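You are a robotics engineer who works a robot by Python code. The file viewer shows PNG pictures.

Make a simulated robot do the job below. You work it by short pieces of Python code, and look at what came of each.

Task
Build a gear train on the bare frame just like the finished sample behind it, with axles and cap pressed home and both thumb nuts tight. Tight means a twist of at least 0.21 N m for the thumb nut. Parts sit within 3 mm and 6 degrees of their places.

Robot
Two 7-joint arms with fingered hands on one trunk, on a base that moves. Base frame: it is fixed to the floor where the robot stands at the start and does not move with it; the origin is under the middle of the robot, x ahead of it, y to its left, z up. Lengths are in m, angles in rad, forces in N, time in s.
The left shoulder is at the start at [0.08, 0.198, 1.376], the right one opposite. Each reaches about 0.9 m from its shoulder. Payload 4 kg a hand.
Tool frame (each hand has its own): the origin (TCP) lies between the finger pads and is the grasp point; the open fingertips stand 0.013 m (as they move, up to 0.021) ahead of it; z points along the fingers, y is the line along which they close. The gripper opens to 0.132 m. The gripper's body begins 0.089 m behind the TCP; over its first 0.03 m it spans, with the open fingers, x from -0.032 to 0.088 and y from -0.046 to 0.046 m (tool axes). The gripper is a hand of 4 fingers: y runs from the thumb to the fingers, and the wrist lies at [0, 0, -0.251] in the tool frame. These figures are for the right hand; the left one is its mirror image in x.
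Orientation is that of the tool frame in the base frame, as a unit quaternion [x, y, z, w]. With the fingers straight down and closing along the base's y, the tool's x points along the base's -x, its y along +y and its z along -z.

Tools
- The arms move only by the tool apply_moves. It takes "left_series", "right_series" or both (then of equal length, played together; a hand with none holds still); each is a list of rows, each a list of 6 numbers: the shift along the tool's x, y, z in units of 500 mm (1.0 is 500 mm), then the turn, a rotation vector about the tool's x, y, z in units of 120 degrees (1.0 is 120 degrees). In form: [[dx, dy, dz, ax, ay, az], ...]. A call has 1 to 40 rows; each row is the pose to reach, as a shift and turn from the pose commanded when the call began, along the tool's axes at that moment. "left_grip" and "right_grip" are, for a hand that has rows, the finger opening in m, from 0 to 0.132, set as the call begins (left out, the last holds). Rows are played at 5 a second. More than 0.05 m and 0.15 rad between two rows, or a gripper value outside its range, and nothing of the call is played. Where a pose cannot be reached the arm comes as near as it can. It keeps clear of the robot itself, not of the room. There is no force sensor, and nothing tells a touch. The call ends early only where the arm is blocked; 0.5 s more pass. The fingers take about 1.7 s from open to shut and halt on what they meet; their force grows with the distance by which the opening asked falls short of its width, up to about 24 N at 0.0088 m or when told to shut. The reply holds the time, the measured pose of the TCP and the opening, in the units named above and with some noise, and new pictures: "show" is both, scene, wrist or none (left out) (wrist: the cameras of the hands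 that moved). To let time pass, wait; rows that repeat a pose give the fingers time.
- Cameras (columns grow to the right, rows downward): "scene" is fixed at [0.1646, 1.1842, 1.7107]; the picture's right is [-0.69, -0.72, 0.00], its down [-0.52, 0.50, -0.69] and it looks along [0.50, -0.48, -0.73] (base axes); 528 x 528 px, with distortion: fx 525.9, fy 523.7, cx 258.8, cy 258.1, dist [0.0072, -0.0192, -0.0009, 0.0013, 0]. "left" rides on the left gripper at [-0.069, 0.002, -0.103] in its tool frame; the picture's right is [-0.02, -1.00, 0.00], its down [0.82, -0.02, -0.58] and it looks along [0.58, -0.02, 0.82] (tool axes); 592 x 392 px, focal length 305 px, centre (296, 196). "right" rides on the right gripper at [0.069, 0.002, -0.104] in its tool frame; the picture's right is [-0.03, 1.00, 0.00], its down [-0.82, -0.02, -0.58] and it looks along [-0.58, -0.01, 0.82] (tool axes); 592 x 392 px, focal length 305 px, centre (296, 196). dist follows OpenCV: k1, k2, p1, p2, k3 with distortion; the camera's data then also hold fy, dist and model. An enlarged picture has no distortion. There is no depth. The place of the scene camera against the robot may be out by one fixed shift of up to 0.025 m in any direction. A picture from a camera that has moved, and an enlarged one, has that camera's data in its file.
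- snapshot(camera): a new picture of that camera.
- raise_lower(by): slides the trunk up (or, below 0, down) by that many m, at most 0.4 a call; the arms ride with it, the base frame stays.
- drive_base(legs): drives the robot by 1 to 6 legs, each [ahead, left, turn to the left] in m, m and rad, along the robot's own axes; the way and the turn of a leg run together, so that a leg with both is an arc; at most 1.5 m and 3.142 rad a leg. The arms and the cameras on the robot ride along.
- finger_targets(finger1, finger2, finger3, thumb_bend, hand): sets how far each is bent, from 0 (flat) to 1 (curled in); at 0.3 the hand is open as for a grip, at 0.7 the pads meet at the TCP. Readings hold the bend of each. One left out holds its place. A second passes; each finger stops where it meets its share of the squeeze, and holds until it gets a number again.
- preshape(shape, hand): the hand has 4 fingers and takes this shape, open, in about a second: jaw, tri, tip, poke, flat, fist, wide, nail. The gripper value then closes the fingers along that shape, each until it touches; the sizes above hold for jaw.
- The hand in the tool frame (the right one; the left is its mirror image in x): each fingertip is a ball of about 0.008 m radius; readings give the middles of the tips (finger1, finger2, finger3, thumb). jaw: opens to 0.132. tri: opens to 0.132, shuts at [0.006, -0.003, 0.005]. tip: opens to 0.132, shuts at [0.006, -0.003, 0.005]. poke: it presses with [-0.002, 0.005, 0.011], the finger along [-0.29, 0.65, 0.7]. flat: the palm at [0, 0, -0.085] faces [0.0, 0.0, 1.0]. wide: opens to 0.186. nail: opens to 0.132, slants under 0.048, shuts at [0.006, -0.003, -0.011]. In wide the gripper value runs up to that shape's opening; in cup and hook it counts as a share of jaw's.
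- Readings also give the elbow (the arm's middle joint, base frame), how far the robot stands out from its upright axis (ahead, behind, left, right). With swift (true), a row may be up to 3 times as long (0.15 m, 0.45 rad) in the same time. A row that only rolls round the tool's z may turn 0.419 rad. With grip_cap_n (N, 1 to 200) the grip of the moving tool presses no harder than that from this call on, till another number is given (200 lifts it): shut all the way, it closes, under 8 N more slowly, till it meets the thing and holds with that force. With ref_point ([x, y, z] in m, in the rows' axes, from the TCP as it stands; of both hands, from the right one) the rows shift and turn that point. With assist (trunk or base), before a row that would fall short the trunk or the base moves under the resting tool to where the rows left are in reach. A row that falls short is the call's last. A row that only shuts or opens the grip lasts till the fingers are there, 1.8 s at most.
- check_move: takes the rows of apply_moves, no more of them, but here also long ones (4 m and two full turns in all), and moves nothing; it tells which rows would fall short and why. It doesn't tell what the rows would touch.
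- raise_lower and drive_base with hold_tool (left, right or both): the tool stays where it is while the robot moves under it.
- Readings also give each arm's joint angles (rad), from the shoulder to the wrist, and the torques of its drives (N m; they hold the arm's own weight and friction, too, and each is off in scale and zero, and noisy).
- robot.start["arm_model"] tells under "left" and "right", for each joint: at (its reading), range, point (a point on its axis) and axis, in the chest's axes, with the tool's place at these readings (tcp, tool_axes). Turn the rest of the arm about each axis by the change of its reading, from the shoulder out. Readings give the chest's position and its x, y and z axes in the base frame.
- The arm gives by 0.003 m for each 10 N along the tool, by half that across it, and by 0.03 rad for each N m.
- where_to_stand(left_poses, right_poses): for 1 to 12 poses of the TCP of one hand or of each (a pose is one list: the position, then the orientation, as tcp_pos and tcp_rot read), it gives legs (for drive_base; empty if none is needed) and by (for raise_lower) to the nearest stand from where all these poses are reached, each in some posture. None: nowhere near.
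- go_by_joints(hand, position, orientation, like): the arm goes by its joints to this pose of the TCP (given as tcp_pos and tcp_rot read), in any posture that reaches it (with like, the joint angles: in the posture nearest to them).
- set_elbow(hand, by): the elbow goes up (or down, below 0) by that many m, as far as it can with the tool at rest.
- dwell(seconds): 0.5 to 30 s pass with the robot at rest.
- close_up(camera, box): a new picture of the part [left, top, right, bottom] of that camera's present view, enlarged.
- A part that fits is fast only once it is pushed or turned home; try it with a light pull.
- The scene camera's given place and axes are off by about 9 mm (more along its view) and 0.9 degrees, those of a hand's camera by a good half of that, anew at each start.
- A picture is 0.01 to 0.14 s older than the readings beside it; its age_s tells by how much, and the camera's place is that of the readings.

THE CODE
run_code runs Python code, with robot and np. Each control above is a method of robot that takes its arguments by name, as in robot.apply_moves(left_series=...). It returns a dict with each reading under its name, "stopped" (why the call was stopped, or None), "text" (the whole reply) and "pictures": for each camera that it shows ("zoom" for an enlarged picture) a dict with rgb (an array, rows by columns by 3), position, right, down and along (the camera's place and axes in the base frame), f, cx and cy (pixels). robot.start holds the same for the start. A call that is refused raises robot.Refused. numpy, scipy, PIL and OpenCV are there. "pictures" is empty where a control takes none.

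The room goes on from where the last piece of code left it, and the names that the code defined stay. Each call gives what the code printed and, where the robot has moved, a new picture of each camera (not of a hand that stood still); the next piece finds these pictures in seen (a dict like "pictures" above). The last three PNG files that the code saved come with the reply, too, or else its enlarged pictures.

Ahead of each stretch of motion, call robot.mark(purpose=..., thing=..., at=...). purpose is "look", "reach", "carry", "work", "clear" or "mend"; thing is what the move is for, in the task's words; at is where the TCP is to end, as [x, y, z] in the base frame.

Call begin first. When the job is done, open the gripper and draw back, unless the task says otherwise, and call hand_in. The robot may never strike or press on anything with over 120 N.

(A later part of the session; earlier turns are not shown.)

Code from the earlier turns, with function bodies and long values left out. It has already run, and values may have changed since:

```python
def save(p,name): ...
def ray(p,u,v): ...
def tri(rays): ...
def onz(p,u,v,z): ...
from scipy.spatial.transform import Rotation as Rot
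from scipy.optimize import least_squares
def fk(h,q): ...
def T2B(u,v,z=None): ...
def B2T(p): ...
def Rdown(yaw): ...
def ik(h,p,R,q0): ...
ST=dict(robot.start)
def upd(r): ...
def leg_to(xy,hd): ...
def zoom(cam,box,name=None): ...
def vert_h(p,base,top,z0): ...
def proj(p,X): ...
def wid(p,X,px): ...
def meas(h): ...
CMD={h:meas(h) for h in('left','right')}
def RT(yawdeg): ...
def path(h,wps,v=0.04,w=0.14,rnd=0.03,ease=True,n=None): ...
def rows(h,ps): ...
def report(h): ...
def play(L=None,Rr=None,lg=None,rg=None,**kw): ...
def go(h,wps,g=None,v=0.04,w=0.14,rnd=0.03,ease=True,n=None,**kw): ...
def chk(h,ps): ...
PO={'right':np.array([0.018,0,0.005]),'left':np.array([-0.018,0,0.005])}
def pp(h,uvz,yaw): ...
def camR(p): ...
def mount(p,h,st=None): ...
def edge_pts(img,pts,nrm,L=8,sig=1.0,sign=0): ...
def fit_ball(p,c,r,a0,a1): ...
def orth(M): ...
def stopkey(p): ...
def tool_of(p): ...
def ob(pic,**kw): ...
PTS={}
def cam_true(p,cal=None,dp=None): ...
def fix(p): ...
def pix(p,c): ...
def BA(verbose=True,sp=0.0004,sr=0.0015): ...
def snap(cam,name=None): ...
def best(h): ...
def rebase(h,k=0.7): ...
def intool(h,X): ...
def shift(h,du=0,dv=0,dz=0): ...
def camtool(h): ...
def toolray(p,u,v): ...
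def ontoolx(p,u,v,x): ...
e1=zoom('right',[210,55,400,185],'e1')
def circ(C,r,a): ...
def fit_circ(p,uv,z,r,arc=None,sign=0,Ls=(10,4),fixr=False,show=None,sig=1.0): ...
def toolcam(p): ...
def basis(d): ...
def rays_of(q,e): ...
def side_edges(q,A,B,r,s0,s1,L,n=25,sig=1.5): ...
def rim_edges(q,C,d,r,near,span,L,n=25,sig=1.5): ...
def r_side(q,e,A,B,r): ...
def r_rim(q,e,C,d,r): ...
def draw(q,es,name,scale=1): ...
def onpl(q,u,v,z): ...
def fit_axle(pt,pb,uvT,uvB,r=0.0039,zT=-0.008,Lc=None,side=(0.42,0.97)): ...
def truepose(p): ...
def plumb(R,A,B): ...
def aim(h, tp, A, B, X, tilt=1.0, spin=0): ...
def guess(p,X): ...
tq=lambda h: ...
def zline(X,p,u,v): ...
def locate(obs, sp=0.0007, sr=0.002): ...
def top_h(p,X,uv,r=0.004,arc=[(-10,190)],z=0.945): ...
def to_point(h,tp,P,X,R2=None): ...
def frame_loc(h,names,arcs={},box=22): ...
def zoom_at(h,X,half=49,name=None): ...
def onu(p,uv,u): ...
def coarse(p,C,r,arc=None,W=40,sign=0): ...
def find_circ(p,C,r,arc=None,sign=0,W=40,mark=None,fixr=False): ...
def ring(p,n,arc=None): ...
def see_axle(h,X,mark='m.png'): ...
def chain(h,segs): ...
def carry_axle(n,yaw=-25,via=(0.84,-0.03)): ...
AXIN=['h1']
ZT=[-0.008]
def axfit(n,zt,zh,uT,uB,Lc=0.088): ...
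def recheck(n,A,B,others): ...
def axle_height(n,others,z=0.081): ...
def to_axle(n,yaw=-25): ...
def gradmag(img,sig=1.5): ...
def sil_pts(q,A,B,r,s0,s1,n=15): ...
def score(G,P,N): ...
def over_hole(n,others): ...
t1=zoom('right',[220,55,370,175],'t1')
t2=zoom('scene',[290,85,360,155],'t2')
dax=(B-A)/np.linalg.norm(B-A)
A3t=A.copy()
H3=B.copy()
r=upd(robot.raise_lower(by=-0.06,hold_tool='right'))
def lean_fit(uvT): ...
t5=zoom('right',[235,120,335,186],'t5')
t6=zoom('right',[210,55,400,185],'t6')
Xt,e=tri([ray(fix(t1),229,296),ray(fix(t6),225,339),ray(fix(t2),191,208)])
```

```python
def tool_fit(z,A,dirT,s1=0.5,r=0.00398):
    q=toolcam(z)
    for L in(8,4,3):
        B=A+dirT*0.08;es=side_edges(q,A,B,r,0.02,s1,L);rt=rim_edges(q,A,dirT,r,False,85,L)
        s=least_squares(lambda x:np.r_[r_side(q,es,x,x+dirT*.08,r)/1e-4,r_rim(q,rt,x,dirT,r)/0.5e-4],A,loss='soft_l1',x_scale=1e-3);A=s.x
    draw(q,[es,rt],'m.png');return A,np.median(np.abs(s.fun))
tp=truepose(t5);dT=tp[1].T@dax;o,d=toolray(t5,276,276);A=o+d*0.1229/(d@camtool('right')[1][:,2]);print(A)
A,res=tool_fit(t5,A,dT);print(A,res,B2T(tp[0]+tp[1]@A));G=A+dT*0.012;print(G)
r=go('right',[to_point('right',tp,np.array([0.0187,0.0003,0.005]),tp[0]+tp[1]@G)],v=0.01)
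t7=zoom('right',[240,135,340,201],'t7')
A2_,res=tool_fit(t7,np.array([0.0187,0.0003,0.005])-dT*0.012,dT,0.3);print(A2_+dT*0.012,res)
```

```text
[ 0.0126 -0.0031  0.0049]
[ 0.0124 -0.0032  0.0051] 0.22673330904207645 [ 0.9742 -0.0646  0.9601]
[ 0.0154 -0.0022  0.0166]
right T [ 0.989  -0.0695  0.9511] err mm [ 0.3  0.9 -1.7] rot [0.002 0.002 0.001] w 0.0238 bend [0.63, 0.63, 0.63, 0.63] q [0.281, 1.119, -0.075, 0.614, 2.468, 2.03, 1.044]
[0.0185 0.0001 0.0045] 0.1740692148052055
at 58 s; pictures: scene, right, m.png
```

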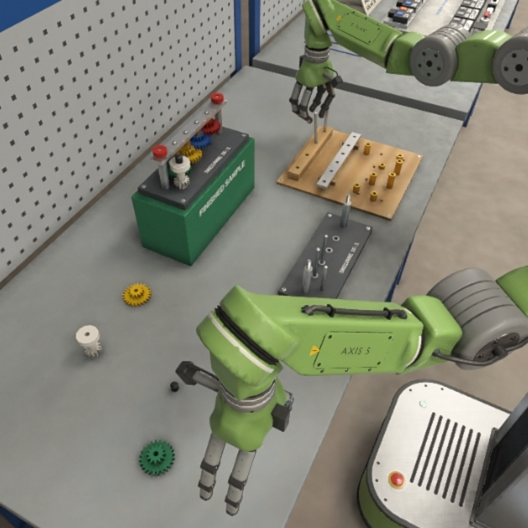

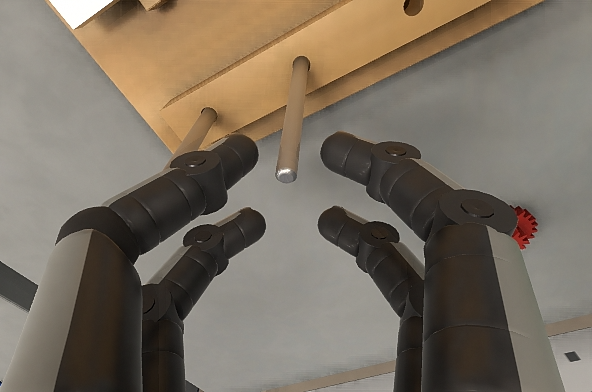

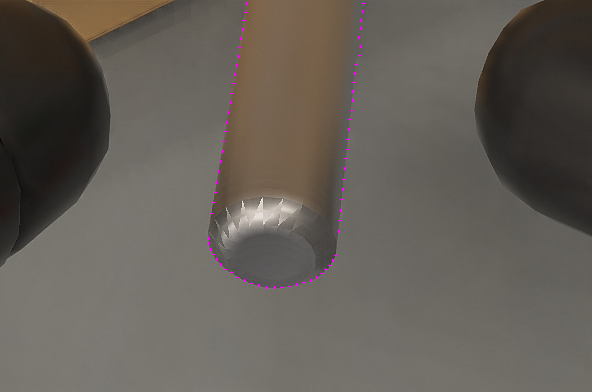

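```python
r=play(Rr=[CMD['right']],rg=0.0,grip_cap_n=8);print(r['right_fingertips'],r['time'])
t8=zoom('right',[240,120,340,186],'t8');t9=zoom('right',[210,45,400,185],'t9')
A2_,res=tool_fit(t8,A2_,dT,0.1);print(A2_+dT*0.012,res)
```

```text
right T [ 0.989  -0.0697  0.9496] err mm [ 0.3  0.6 -3.2] rot [0.    0.002 0.001] w 0.0 bend [0.68, 0.71, 0.71, 0.7] q [0.281, 1.136, -0.087, 0.595, 2.478, 2.009, 1.054]
[[0.0173, 0.0122, 0.0047], [-0.0183, 0.0062, 0.0043], [-0.0185, -0.005, 0.0051], [0.0183, -0.0067, 0.0055]] 60.7
[0.0202 0.0002 0.0016] 0.944512038110151
at 61 s; pictures: scene, right, m.png
```

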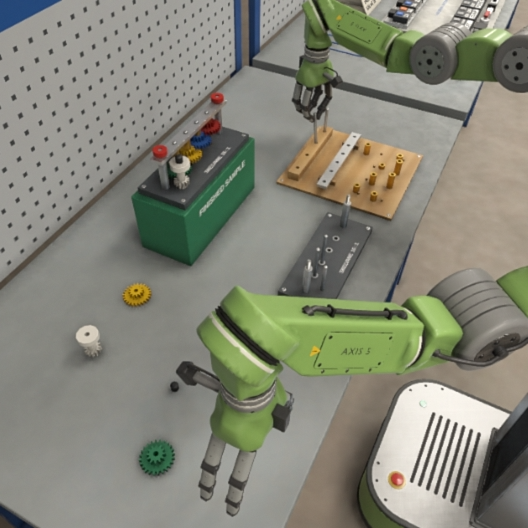

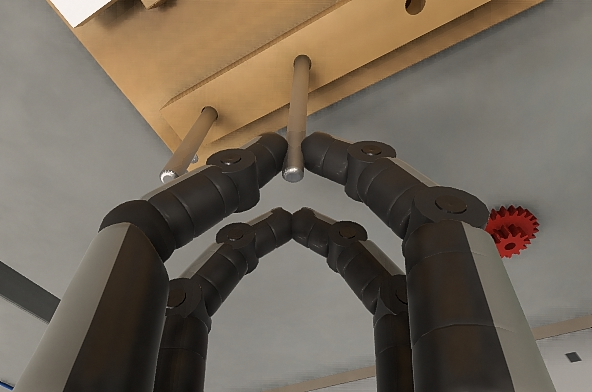

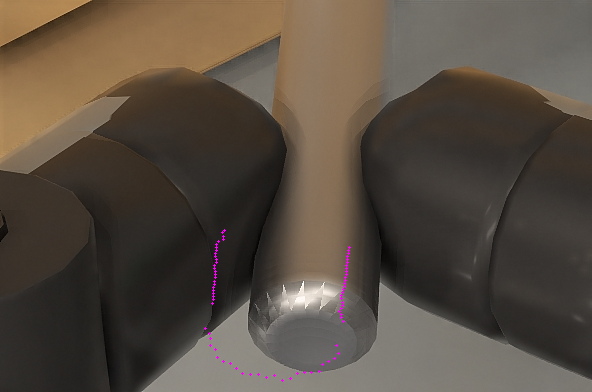

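```python
tp=best('right');P=np.array([0.019,0.0028,0.005]);X=tp[0]+tp[1]@P;print(B2T(X))
r=go('right',[to_point('right',tp,P,T2B(0.9576,-0.0497,X[2]+0.002))],v=0.008);print(r['right_fingertips'])
t10=zoom('right',[210,45,400,185],'t10');t11=zoom('scene',[290,85,360,155])
```

```text
[ 0.9725 -0.0603  0.9457]
right T [ 0.9732 -0.0591  0.9515] err mm [-0.6  0.6 -3.3] rot [ 0.    -0.     0.001] w 0.0 bend [0.68, 0.71, 0.71, 0.7] q [0.271, 0.96, 0.026, 0.782, 2.37, 2.194, 0.958]
[[0.0173, 0.0122, 0.0047], [-0.0183, 0.0062, 0.0043], [-0.0185, -0.005, 0.0051], [0.0183, -0.0067, 0.0055]]
at 62 s; pictures: scene, right, 211_zoom.png, 212_zoom.png
```

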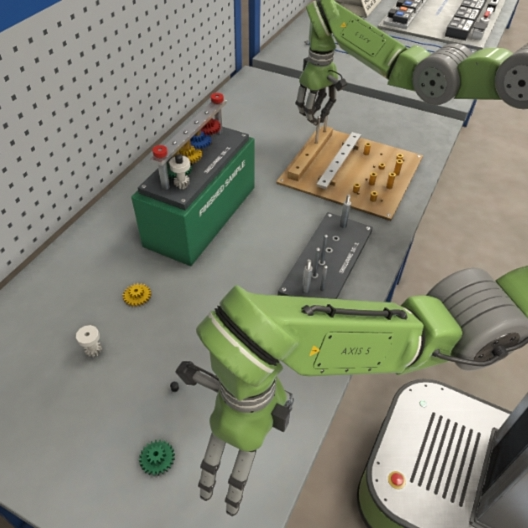

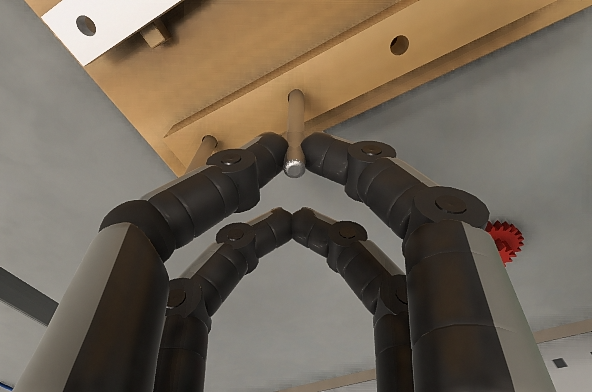

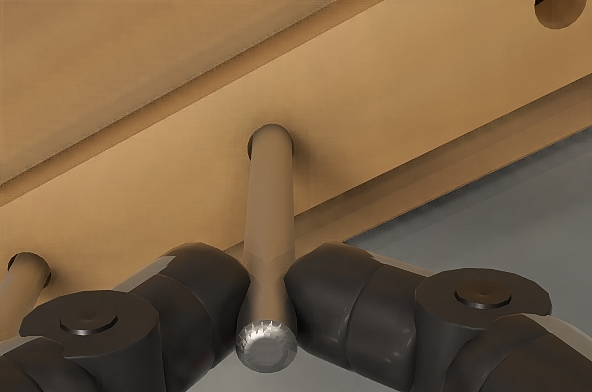

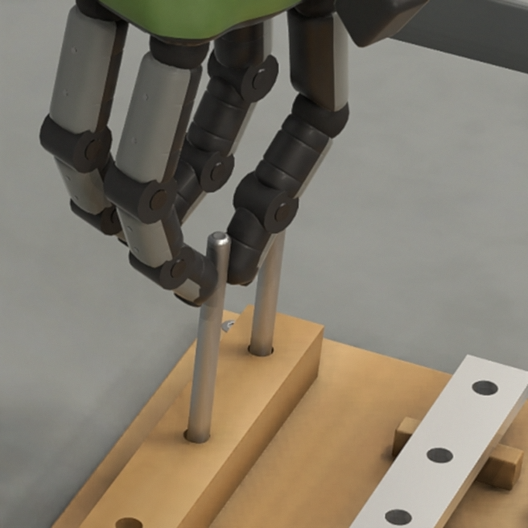

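```python
def gap(h):
    f=np.array(ST[h+'_fingertips']);return round(f[0,1]-f[3,1],4)
def carry_axle2(n,yaw=-25,via=(0.84,-0.03),lift=0.026):
    H=B2T(PTS[n]);rebase('right',0.7)
    robot.mark(purpose='carry',thing='axle to bushing '+n[1],at=pp('right',(H[0],H[1],0.932),yaw)[0].tolist())
    go('right',[shift('right',0,0,lift)],v=0.009,ease=False);print('gap',gap('right'),ST['right_fingertips'])
    if gap('right')<0.014: return False
    go('right',[shift('right',0,0.003,0.025),pp('right',(via[0],H[1]+via[1],0.99),yaw),pp('right',(H[0],H[1],0.984),yaw),pp('right',(H[0],H[1],0.955),yaw)],v=0.035,rnd=0.02);print('gap',gap('right'),ST['right_fingertips'])
    return gap('right')>0.014
ZT[0]=-0.0085
if carry_axle2('h3',lift=0.022): tp,A,B=over_hole('h3',['h2','h4'])
```

```text
right T [ 0.9742 -0.0594  0.9737] err mm [ 0.7 -0.1 -1.4] rot [ 0.  0. -0.] w 0.0 bend [0.68, 0.71, 0.71, 0.7] q [0.271, 0.96, 0.066, 0.789, 2.318, 2.279, 0.904]
gap 0.0189 [[0.0173, 0.0122, 0.0047], [-0.0183, 0.0062, 0.0043], [-0.0185, -0.005, 0.0051], [0.0183, -0.0067, 0.0055]]
right T [0.7955 0.2796 0.9603] err mm [ 1.  -0.7  0.3] rot [ 0.     0.002 -0.001] w 0.0 bend [0.68, 0.71, 0.71, 0.7] q [-0.41, 0.038, 0.777, 1.232, 1.899, 2.806, 1.169]
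gap 0.0189 [[0.0173, 0.0122, 0.0047], [-0.0183, 0.0062, 0.0043], [-0.0185, -0.005, 0.0051], [0.0183, -0.0067, 0.0055]]
(array([ 0.1, -1.4, -0.8, -0.6, -0.1, -0.8]), array([ 0.5,  0.2, -0.5,  0.3, -0.1, -0.6]))
A [ 0.0179  0.0021 -0.0087] B [0.0264 0.0016 0.0638] L 0.07291935587041919 1.2934168820500451 B-hole [-7.3  4.1 29.9] A-hole [  0.7   1.1 102.3]
at 68 s; pictures: scene, right, ft.png, fb.png
```

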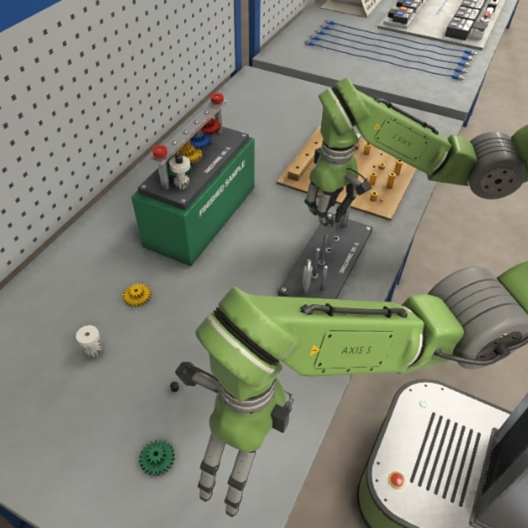

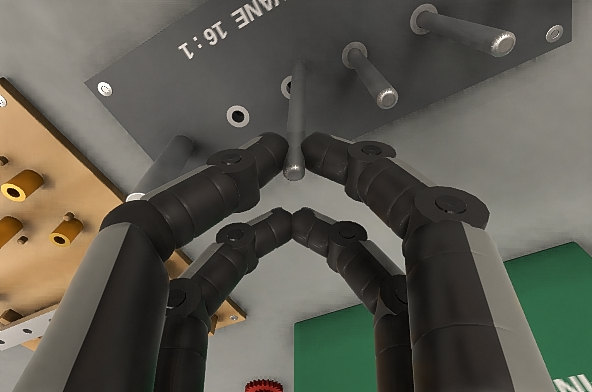

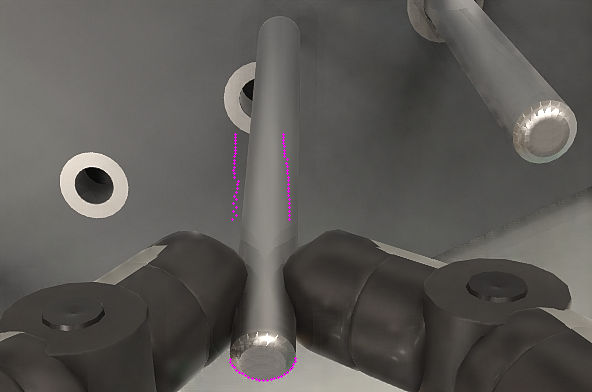

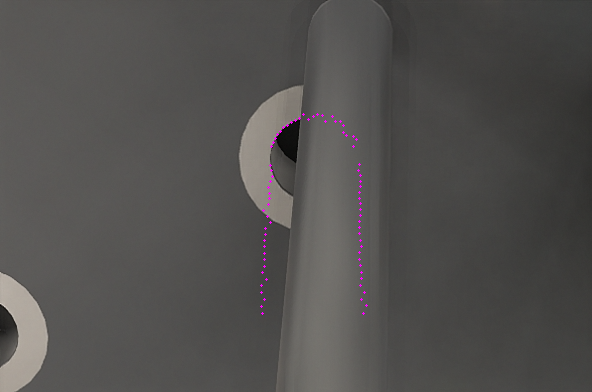

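```python
zt=zoom('right',[210,45,400,185]);zh=zoom('right',[250,50,350,116])
print(locate([ring(zoom_at('right',PTS[m]),m,[(145,35)] if m in AXIN else None) for m in('h1','h2','h4')]))
c=np.array([(279-e1['cx'])/e1['f'],(37-e1['cy'])/e1['f']]);c2=np.array([(263-e1['cx'])/e1['f'],(356-e1['cy'])/e1['f']])
uB=c*zh['f']+[zh['cx'],zh['cy']];uT=c2*zt['f']+[zt['cx'],zt['cy']]
tp,A,B=axfit('h3',zt,zh,uT,uB,None)
tp,A,B=axfit('h3',zt,zh,uT,uB)
```

```text
(array([ 0.1, -1.4, -0.8, -0.6, -0.1, -1.1]), array([-0.1,  0.2, -0.2,  0.1,  0.1, -0.4]))
A [ 0.0175  0.002  -0.0083] B [0.0329 0.0052 0.0813] L 0.09096092939779682 0.23640180955870632 B-hole [-11.7  10.1  12.3] A-hole [  1.1   0.8 101.9]
A [ 0.0163  0.002  -0.0066] B [0.0333 0.0052 0.0797] L 0.08800366325105707 0.22303544879618847 B-hole [-12.   10.2  13.9] A-hole [  2.1   0.3 100.2]
at 68 s; pictures: ft.png, fb.png
```

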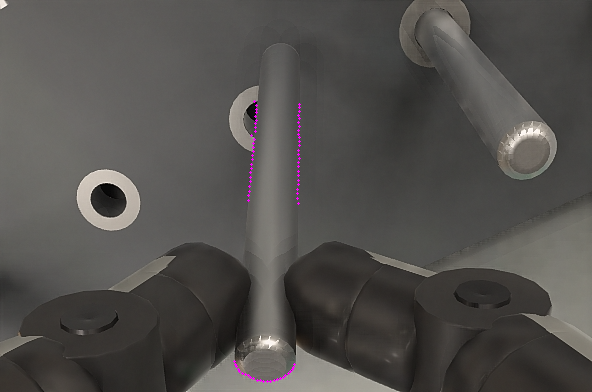

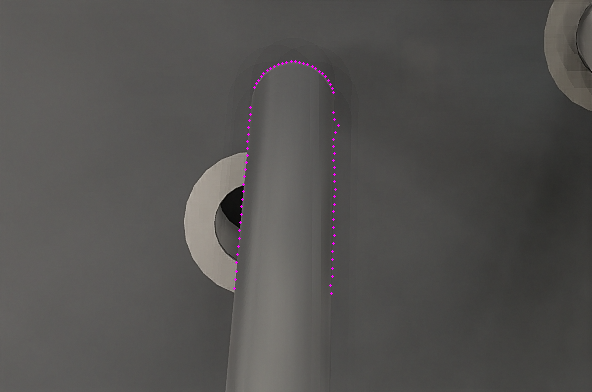

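```python
A=np.array([0.0170,0.002,-0.0076]);B=np.array([0.0331,0.0052,0.0795])
r=go('right',[aim('right',tp,A,B,PTS['h3']+[0,0,0.008])],v=0.008,w=0.06);print(gap('right'))
zh=zoom_at('right',PTS['h3']+[0,0,0.012]);zt=zoom('right',[210,45,400,185])
print(locate([ring(zh,'h3',[(145,35)])]+[ring(zoom_at('right',PTS[m]),m,[(145,35)] if m in AXIN else None) for m in('h2','h4')]))
ZT[0]=A[2];tp,A,B=axfit('h3',zt,zh,proj(toolcam(zt),A)[0],proj(toolcam(zh),B)[0])
```

```text
right T [0.7943 0.2782 0.959 ] err mm [ 0.4 -0.9  0.2] rot [ 0.     0.003 -0.001] w 0.0 bend [0.68, 0.71, 0.71, 0.7] q [-0.501, 0.003, 0.696, 1.389, 1.847, 2.662, 1.307]
0.0189
(array([ 0.6, -1.4, -0.3, -0.5, -0.3, -0.5]), array([-0.1,  0. , -0.2,  0.2,  0.1, -0.2]))
A [ 0.0168  0.002  -0.0075] B [0.0344 0.0053 0.0787] L 0.0880101264533551 0.19827276514030462 B-hole [-0.3  1.4  8.9] A-hole [ 1.3  0.3 96.9]
at 69 s; pictures: scene, right, ft.png, fb.png
```

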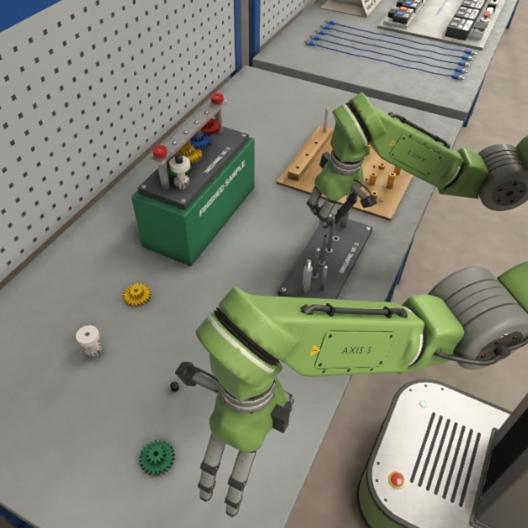

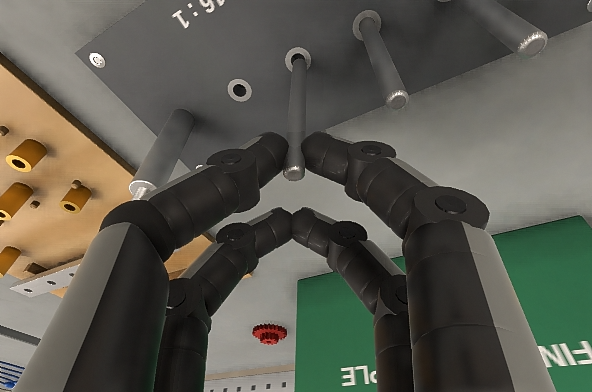

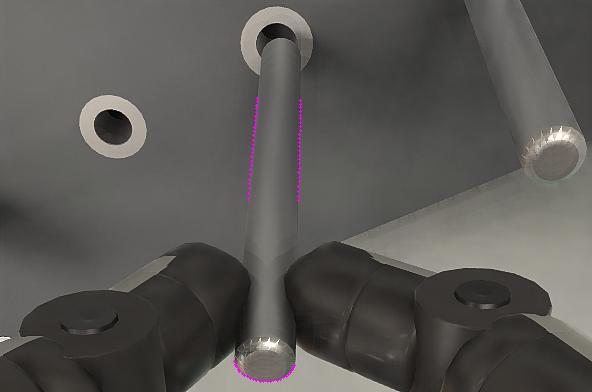

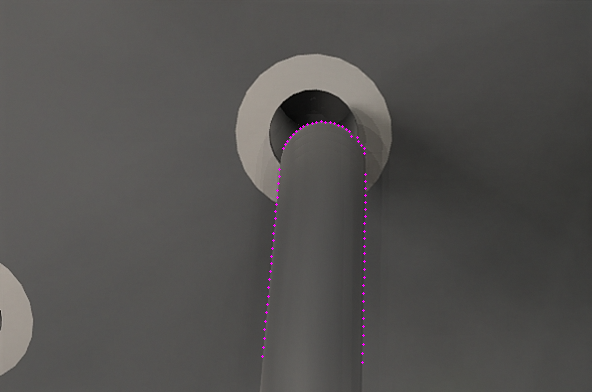

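```python
t0=np.array(ST['right_joint torques'])
w1=aim('right',tp,A,B,PTS['h3']+[0,0,0.004],tilt=0.7);w2=aim('right',tp,A,B,PTS['h3']+[0,0,-0.0083-0.004],tilt=0.7)
robot.mark(purpose='work',thing='press third axle home',at=w2[0].tolist())
ps=chain('right',[([w1],dict(n=2,ease=False)),([w2],dict(v=0.004,ease=False))])
r=play(Rr=ps);print(np.array(ST['right_joint torques'])-t0,r['right_fingertips'])
def axle_h(n,others):
    obs=[ring(zoom_at('right',PTS[m]),m,[(145,35)] if m in AXIN+[n] else None) for m in [n]+others];print(locate(obs))
    k=zoom_at('right',PTS[n]+[0,0,0.081]);uv=coarse(k,PTS[n]+[0,0,0.0797],0.004,[(-10,190)])
    print(n,top_h(k,PTS[n],uv,z=0.947))
axle_h('h3',['h2','h4'])
```

```text
right T [0.7939 0.2792 0.9414] err mm [0.8 0.8 3.6] rot [ 0.003  0.003 -0.001] w 0.0 bend [0.68, 0.71, 0.71, 0.7] q [-0.508, 0.017, 0.604, 1.436, 1.915, 2.566, 1.395]
[ 1.06 -4.75 -5.01 -1.72 -0.01 -0.18  0.03] [[0.0173, 0.0122, 0.0047], [-0.0183, 0.0062, 0.0043], [-0.0185, -0.005, 0.0051], [0.0183, -0.0067, 0.0055]]
(array([ 0.8, -0.7, -0.1, -0.4, -0.5,  0.1]), array([ 0.1, -0. , -0.2,  0.1,  0.1,  0. ]))
h3 {'by_size': np.float64(0.0796), 'by_axis': np.float64(0.0799), 'off': 0.0002, 'res': np.float64(0.016)}
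at 71 s; pictures: scene, right, 246_zoom.png, 248_zoom.png, 250_zoom.png
```

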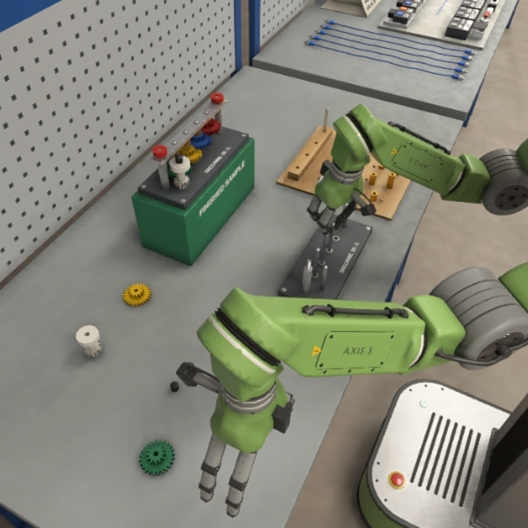

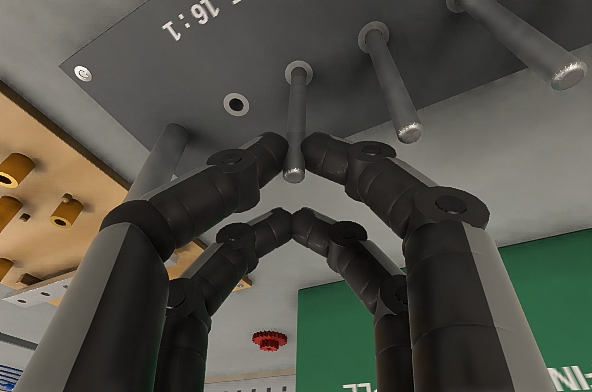

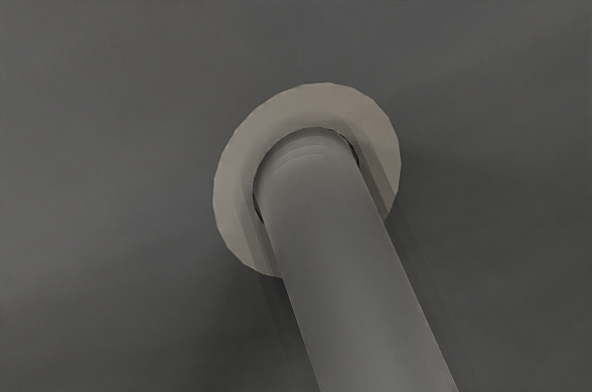

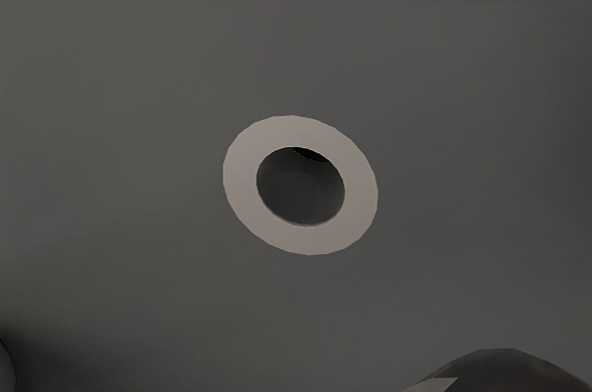

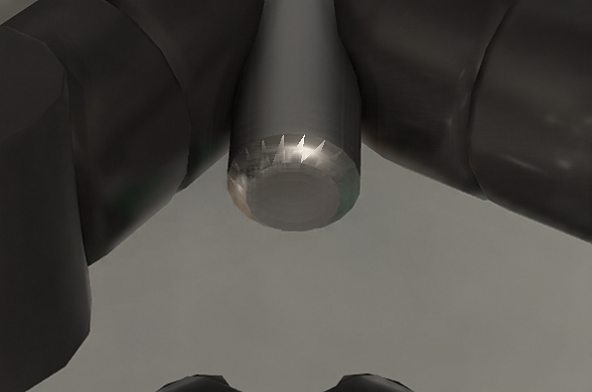

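```python
r=go('right',[shift('right',0.0,0.0,0.0075)],v=0.004,rnd=0,ease=False);print(np.array(ST['right_joint torques'])-t0)
axle_h('h3',['h2','h4'])
```

```text
right T [0.7952 0.2782 0.9441] err mm [ 2.1 -0.2 -1.2] rot [-0.001  0.005 -0.001] w 0.0 bend [0.68, 0.71, 0.71, 0.7] q [-0.51, 0.012, 0.621, 1.429, 1.895, 2.588, 1.375]
[ 0.59  1.35  1.98  1.88 -0.42 -0.68  0.07]
(array([-0.2, -0.9,  0.1, -0.1,  0.3, -0.8]), array([-0.2,  0. ,  0.2,  0.2, -0.1, -0.3]))
h3 {'by_size': np.float64(0.0793), 'by_axis': np.float64(0.0798), 'off': 0.0002, 'res': np.float64(0.011)}
at 72 s; pictures: scene, 256_zoom.png, 258_zoom.png, 260_zoom.png
```

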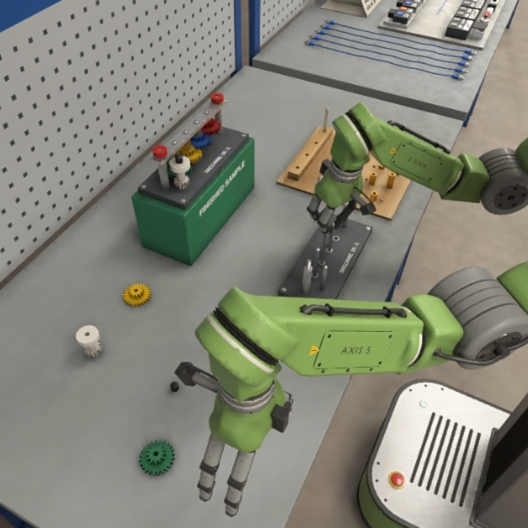

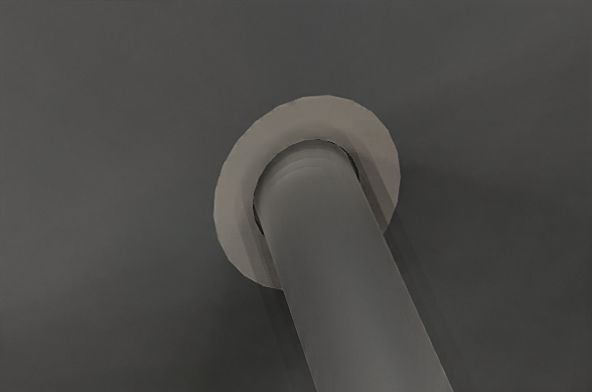

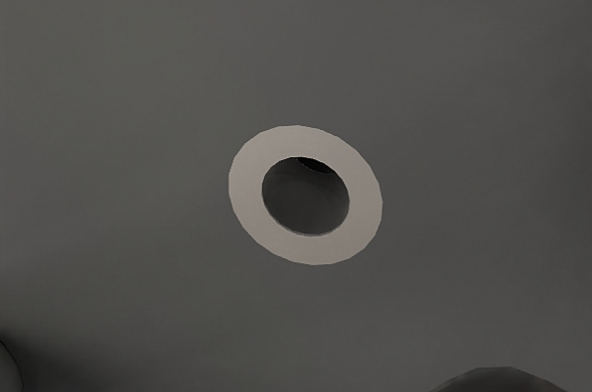

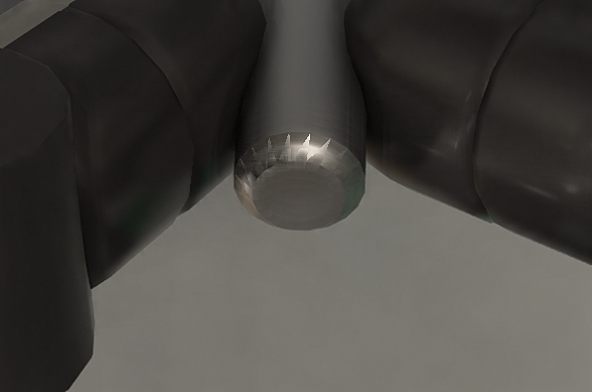

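```python
def RTt(yaw,tilt=0): return RT(yaw)@Rot.from_euler('y',-np.radians(tilt)).as_matrix()
def pq(h,uvz,R,P=None): return (T2B(*uvz)-R@(PO[h] if P is None else P),R)
AXIN.append('h3');R4=RTt(-22,5);A=B2T(PTS['A4'])
robot.mark(purpose='reach',thing='fourth axle',at=pq('right',(A[0],A[1],0.939),R4)[0].tolist())
ps=[CMD['right']]+path('right',[shift('right',0,0,0.05),pq('right',(A[0]-0.01,A[1]+0.02,0.995),R4),pq('right',(A[0],A[1],0.967),R4)],rnd=0.025)
chk('right',ps+[pq('right',(A[0],A[1],0.937),R4)])
r=play(Rr=ps,rg=0.015)
tp,C=see_axle('right',PTS['A4'])
```

```text
every row is in reach
right fingertips at the last pose, as now bent (base frame): [[0.942, 0.224, 0.937], [0.977, 0.216, 0.941], [0.977, 0.205, 0.94], [0.94, 0.205, 0.936]]
right T [ 0.9757 -0.1167  0.9726] err mm [ 1.  -0.9 -0.9] rot [ 0.004  0.003 -0.001] w 0.0147 bend [0.66, 0.66, 0.66, 0.66] q [0.358, 0.911, 0.154, 0.675, 2.466, 2.03, 0.916]
axle r 0.00398 res 0.016 in tool [0.0207 0.0011 0.0207] vs map [ 0.1  1.6 -1.5]
at 76 s; pictures: scene, right, m.png
```

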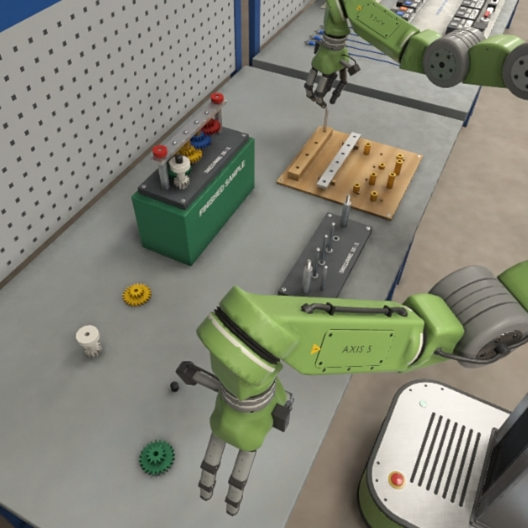

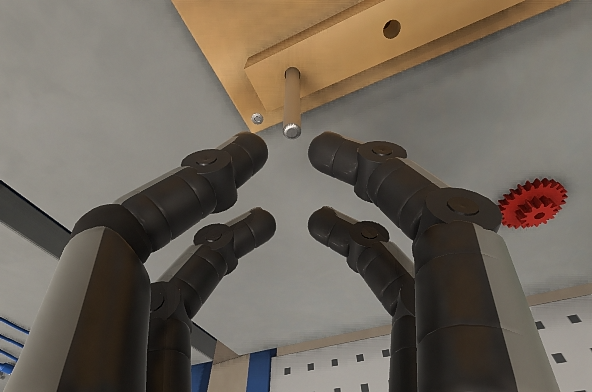

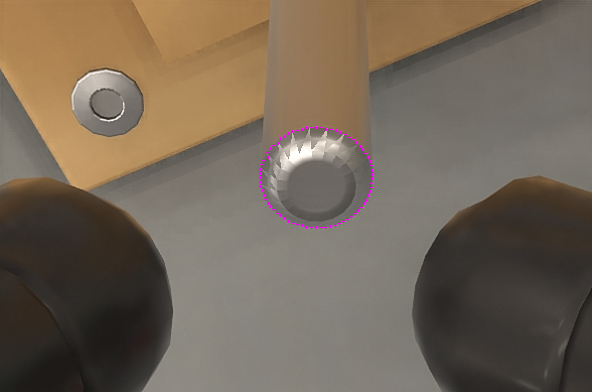

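```python
dT=tp[1].T@np.array([0,0,-1.]);GP=np.array([0.0187,0.0005,0.005])-0.0115*dT
r=go('right',[to_point('right',tp,GP,C)],v=0.015)
tp,C=see_axle('right',C+[0,0,0.0015])
z=zoom('right',[240,135,340,201]);A_,res=tool_fit(z,tp[1].T@(C-tp[0]),dT,0.3);print(A_,A_+dT*(0.005-A_[2])/dT[2],res)
```

```text
right T [ 0.9744 -0.1155  0.9453] err mm [ 0.1 -0.6 -1. ] rot [ 0.004  0.003 -0.001] w 0.0147 bend [0.66, 0.66, 0.66, 0.66] q [0.356, 0.92, 0.099, 0.658, 2.517, 1.934, 0.969]
axle r 0.004 res 0.018 in tool [ 0.0165 -0.0001 -0.0057] vs map [ 0.3 -0.8 -1.5]
[ 0.0168 -0.0001 -0.0062] [ 0.0178 -0.0001  0.005 ] 0.1332718356282861
at 78 s; pictures: scene, right, m.png
```

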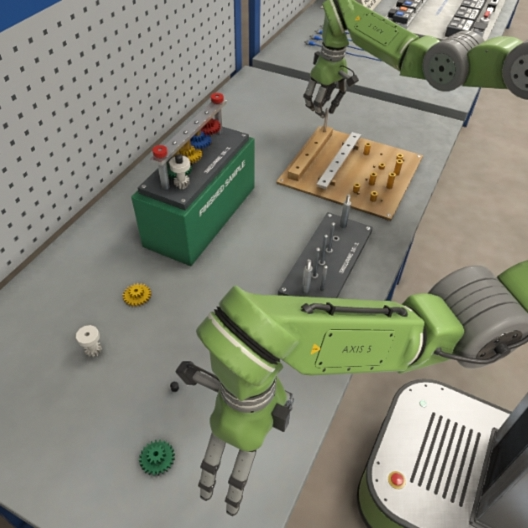

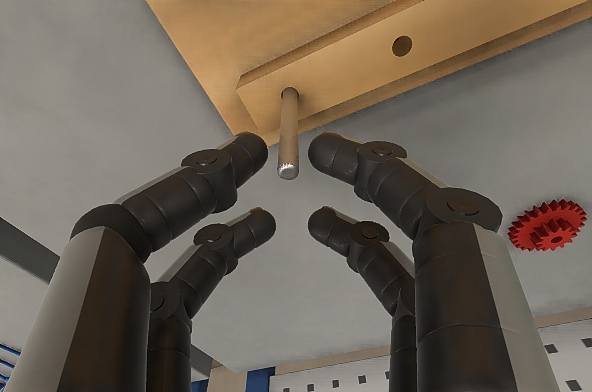

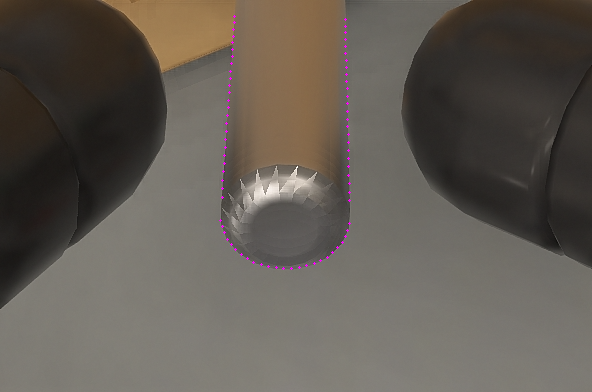

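```python
p,R=CMD['right'];w=(p+R@np.array([-0.0008,-0.0003,0]),R)
r=play(Rr=[w,w,w,w,w,w],rg=0.0,grip_cap_n=8);print(r['right_fingertips'],r['time'])
z=zoom('right',[240,120,340,186])
```

```text
right T [ 0.9739 -0.1156  0.9456] err mm [-1.  -0.2 -0.7] rot [ 0.004  0.003 -0.001] w 0.0041 bend [0.7, 0.71, 0.71, 0.68] q [0.356, 0.925, 0.094, 0.653, 2.519, 1.929, 0.97]
[[0.0184, 0.0091, 0.0048], [-0.0178, 0.0063, 0.0044], [-0.0181, -0.0046, 0.0038], [0.0192, -0.009, 0.0042]] 79.4
at 79 s; pictures: scene, right, 273_zoom.png
```

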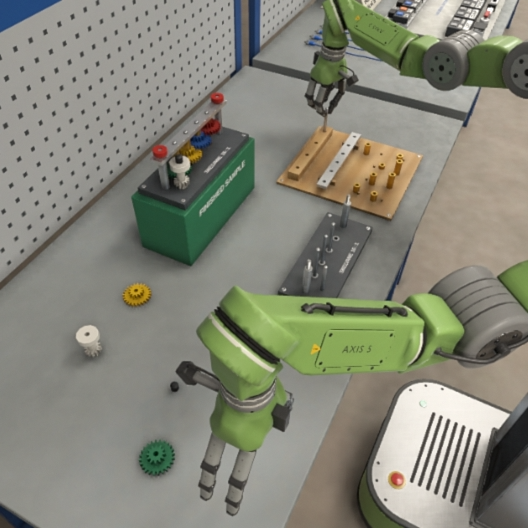

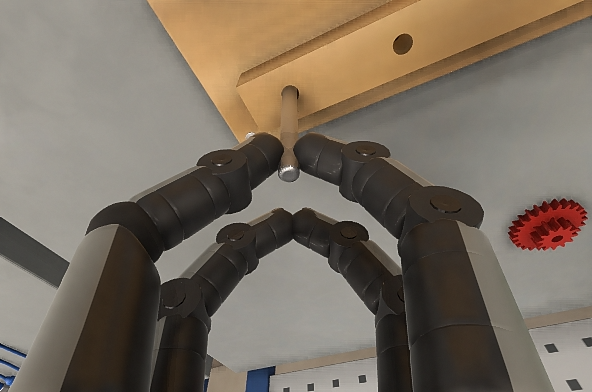

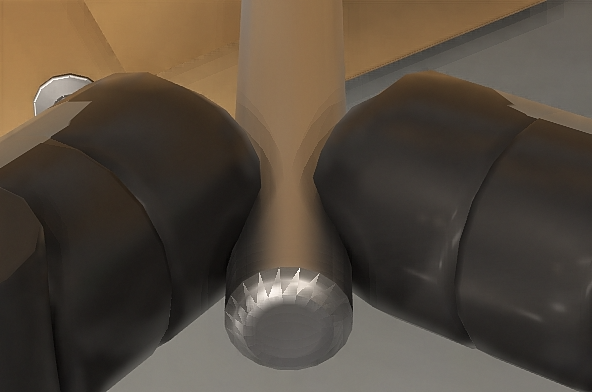

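```python
n='h4';H=B2T(PTS[n]);rebase('right',0.7)
robot.mark(purpose='carry',thing='fourth axle to its bushing',at=pq('right',(H[0],H[1],0.935),R4)[0].tolist())
go('right',[shift('right',0,0,0.027)],v=0.009,ease=False);print('gap',gap('right'))
if gap('right')>0.014:
    go('right',[shift('right',0,0.003,0.027),pq('right',(0.85,H[1]-0.01,0.992),R4),pq('right',(H[0],H[1],0.988),R4),pq('right',(H[0],H[1],0.957),R4)],v=0.035,rnd=0.02);print('gap',gap('right'))
zt=zoom('right',[210,45,400,185]);zh=zoom_at('right',PTS[n]+[0,0,0.012])
```

```text
right T [ 0.9745 -0.1157  0.9728] err mm [-0.4 -0.3  0.1] rot [ 0.002  0.002 -0.   ] w 0.0041 bend [0.7, 0.71, 0.71, 0.68] q [0.356, 0.899, 0.162, 0.686, 2.461, 2.039, 0.913]
gap 0.0181
right T [0.7952 0.2402 0.9642] err mm [ 0.3 -0.1  0.7] rot [-0.004  0.001 -0.001] w 0.0038 bend [0.69, 0.71, 0.71, 0.68] q [-0.361, -0.035, 0.752, 1.391, 1.843, 2.791, 1.049]
gap 0.0193
at 85 s; pictures: scene, right, 278_zoom.png, 280_zoom.png
```

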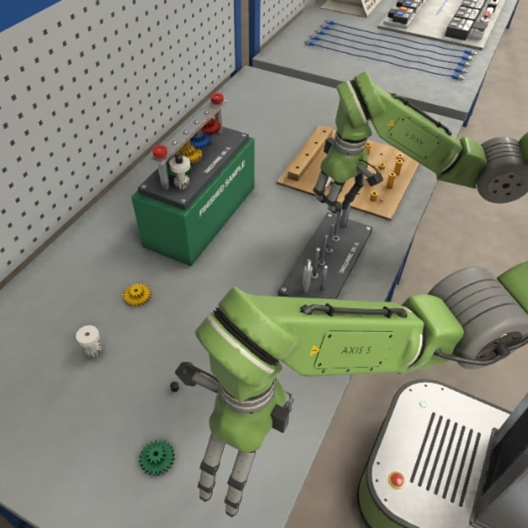

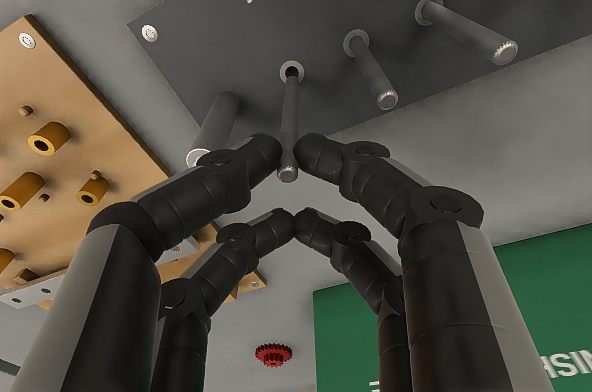

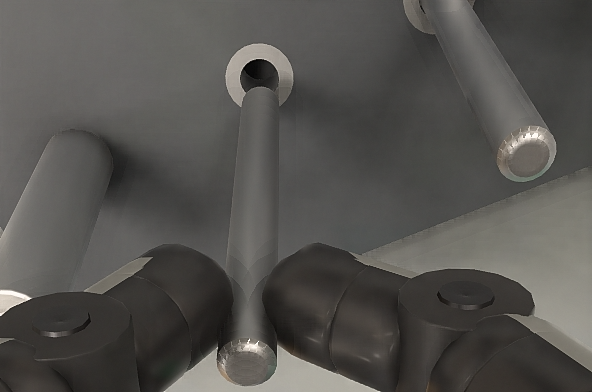

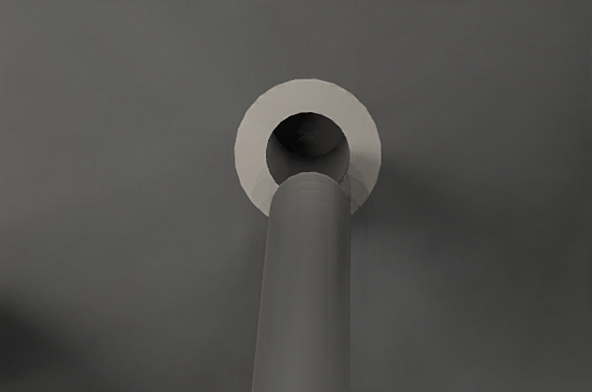

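```python
print(locate([ring(zh,'h4',[(145,35)])]+[ring(zoom_at('right',PTS[m]),m,[(145,35)]) for m in('h3','h2')]))
ZT[0]=-0.006;tp,A,B=axfit('h4',zt,zh,(247,361),(310,212))
r=go('right',[aim('right',tp,A,B,PTS['h4']+[0,0,0.0055])],v=0.007,w=0.05);print(gap('right'))
zh=zoom_at('right',PTS['h4']+[0,0,0.012]);zt=zoom('right',[210,45,400,185])
print(locate([ring(zh,'h4',[(145,35)])]+[ring(zoom_at('right',PTS[m]),m,[(145,35)]) for m in('h3','h2')]))
ZT[0]=A[2];tp,A2_,B2_=axfit('h4',zt,zh,proj(toolcam(zt),A)[0],proj(toolcam(zh),B)[0])
```

```text
(array([-0.3, -0.9,  0.1, -0.7,  0.2,  0.9]), array([-0.2,  0.1,  0. ,  0.2, -0. , -0.3]))
A [ 0.0156 -0.0005 -0.0061] B [0.0245 0.0009 0.0815] L 0.0880024868075613 0.19972946081374743 B-hole [ 1.   0.  13.7] A-hole [  1.8  -1.2 101.7]
right T [0.7942 0.2406 0.9553] err mm [ 1.  -0.9 -0.3] rot [ 0.002  0.001 -0.004] w 0.0038 bend [0.69, 0.71, 0.71, 0.68] q [-0.374, -0.03, 0.696, 1.435, 1.866, 2.749, 1.094]
0.0193
(array([-0.1, -1.3, -0.7, -1.2, -0.2,  0.9]), array([ 0.2,  0.1, -0.1, -0.1, -0.3, -0.1]))
A [ 0.0155 -0.0005 -0.0061] B [0.025  0.001  0.0814] L 0.08800592294915074 0.20234940822272568 B-hole [-1.1  0.7  5.6] A-hole [-0.8 -0.1 93.6]
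at 86 s; pictures: scene, right, ft.png, fb.png
```

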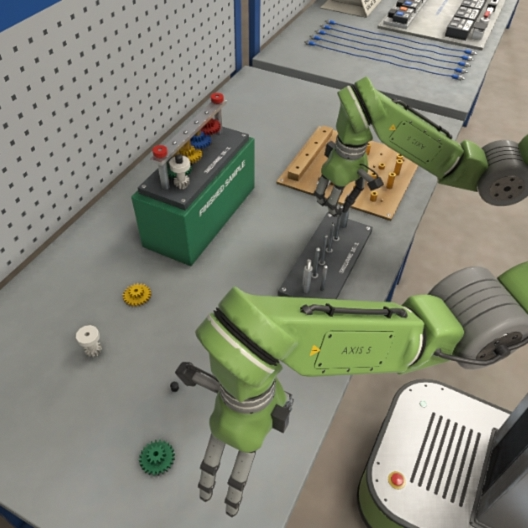

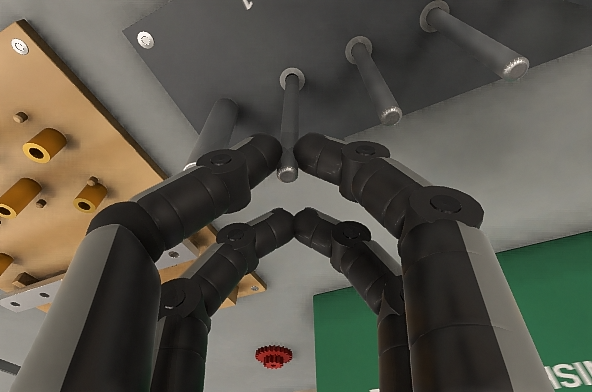

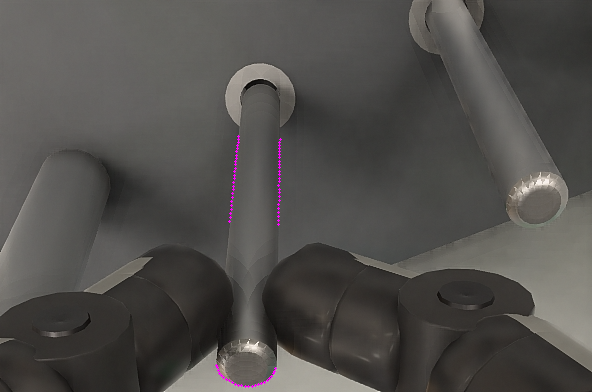

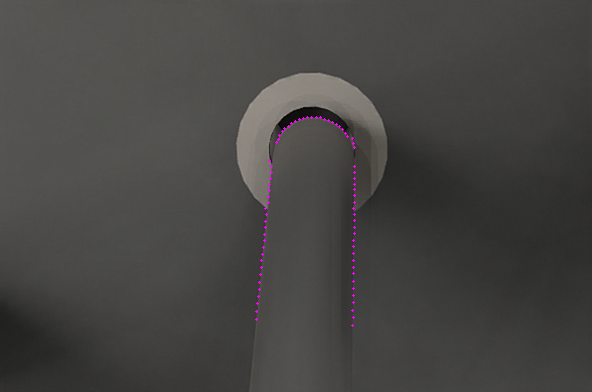

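```python
t0=np.array(ST['right_joint torques'])
w1=aim('right',tp,A2_,B2_,PTS['h4']+T2B(-0.0002,0.0001,0.003),tilt=0.5);w2=aim('right',tp,A2_,B2_,PTS['h4']+T2B(-0.0002,0.0001,-0.0083-0.004),tilt=0.5)
robot.mark(purpose='work',thing='press fourth axle home',at=w2[0].tolist())
r=play(Rr=chain('right',[([w1],dict(n=1,ease=False)),([w2],dict(v=0.004,ease=False))]));print(np.array(ST['right_joint torques'])-t0,r['right_fingertips'])
axle_h('h4',['h3','h2'])
```

```text
right T [0.7952 0.2418 0.9378] err mm [1.2 0.6 0. ] rot [-0.    -0.001  0.   ] w 0.0038 bend [0.7, 0.71, 0.71, 0.68] q [-0.377, 0.003, 0.595, 1.475, 1.934, 2.662, 1.171]
[ 0.64 -0.88 -2.72 -0.93  0.05  0.02  0.01] [[0.018, 0.0093, 0.0043], [-0.0181, 0.0077, 0.0039], [-0.0181, -0.0046, 0.0038], [0.0186, -0.0102, 0.0041]]
(array([ 0.1, -1.5,  0.4, -0.6, -0. ,  0.6]), array([-0.2,  0.2, -0. , -0. ,  0.1, -0.1]))
h4 {'by_size': np.float64(0.0787), 'by_axis': np.float64(0.0818), 'off': 0.0001, 'res': np.float64(0.015)}
at 87 s; pictures: scene, right, 299_zoom.png, 301_zoom.png, 303_zoom.png
```

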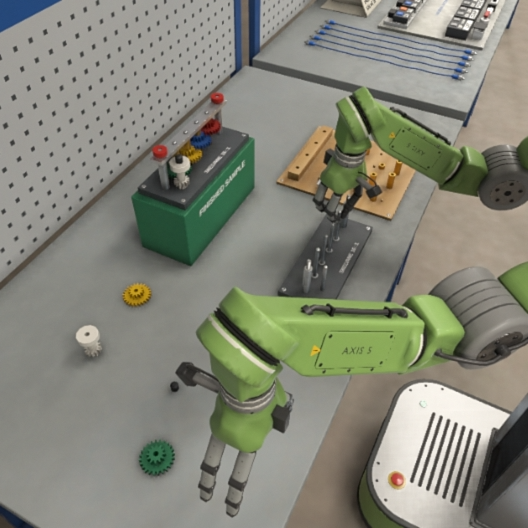

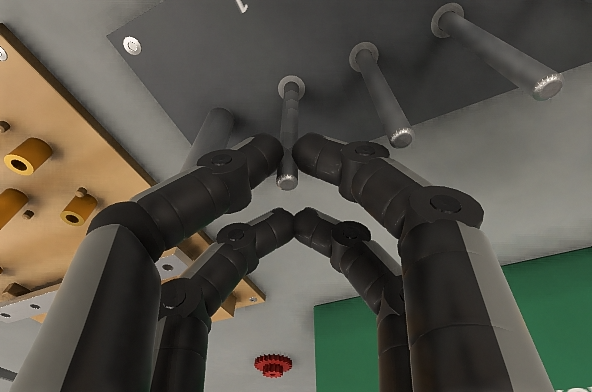

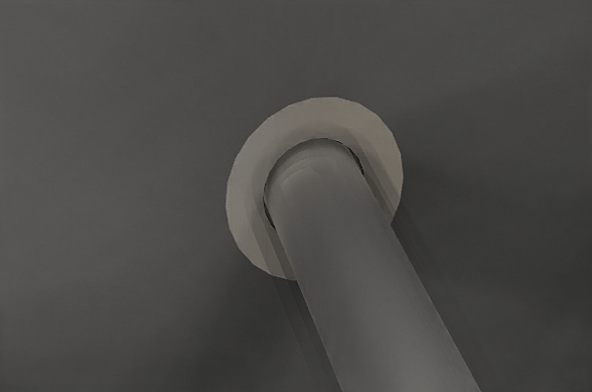

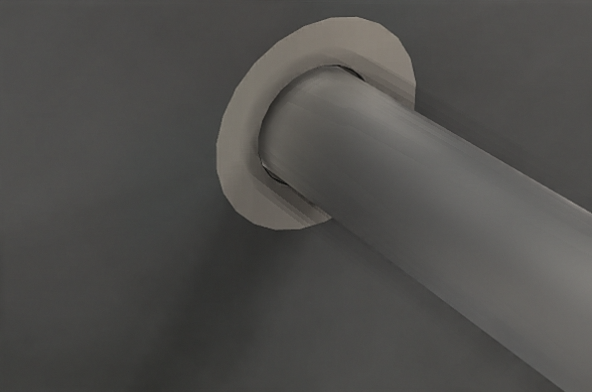

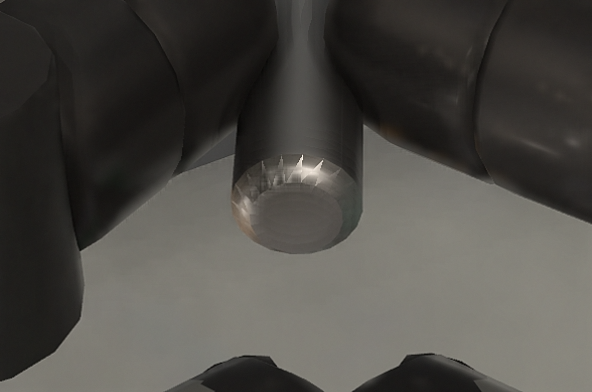

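```python
tp=truepose(snap('right'));top=PTS['h4']+[0,0,0.0812];Pt=np.array([0.0182,0.0004,0.005])
wa=to_point('right',tp,Pt,top+[0,0,0.018])
r=play(Rr=[CMD['right']]+path('right',[wa],v=0.012,ease=False),rg=0.013,grip_cap_n=200)
axle_h('h4',['h3','h2'])
tp=truepose(snap('right'));print(tp[1].T@(top-tp[0]))
```

```text
right T [0.7958 0.2412 0.9707] err mm [ 1.2  1.  -0.9] rot [-0.    -0.001  0.   ] w 0.0127 bend [0.66, 0.66, 0.66, 0.66] q [-0.375, -0.052, 0.789, 1.386, 1.794, 2.815, 1.026]
(array([ 0.4, -0.6,  0.4, -0.7, -0.4,  1.5]), array([-0.1,  0.4,  0.1,  0.3, -0.1, -0.5]))
h4 {'by_size': np.float64(0.0788), 'by_axis': np.float64(0.079), 'off': 0.0001, 'res': np.float64(0.017)}
[0.0198 0.0009 0.0215]
at 89 s; pictures: scene, right, 310_zoom.png, 312_zoom.png, 314_zoom.png
```

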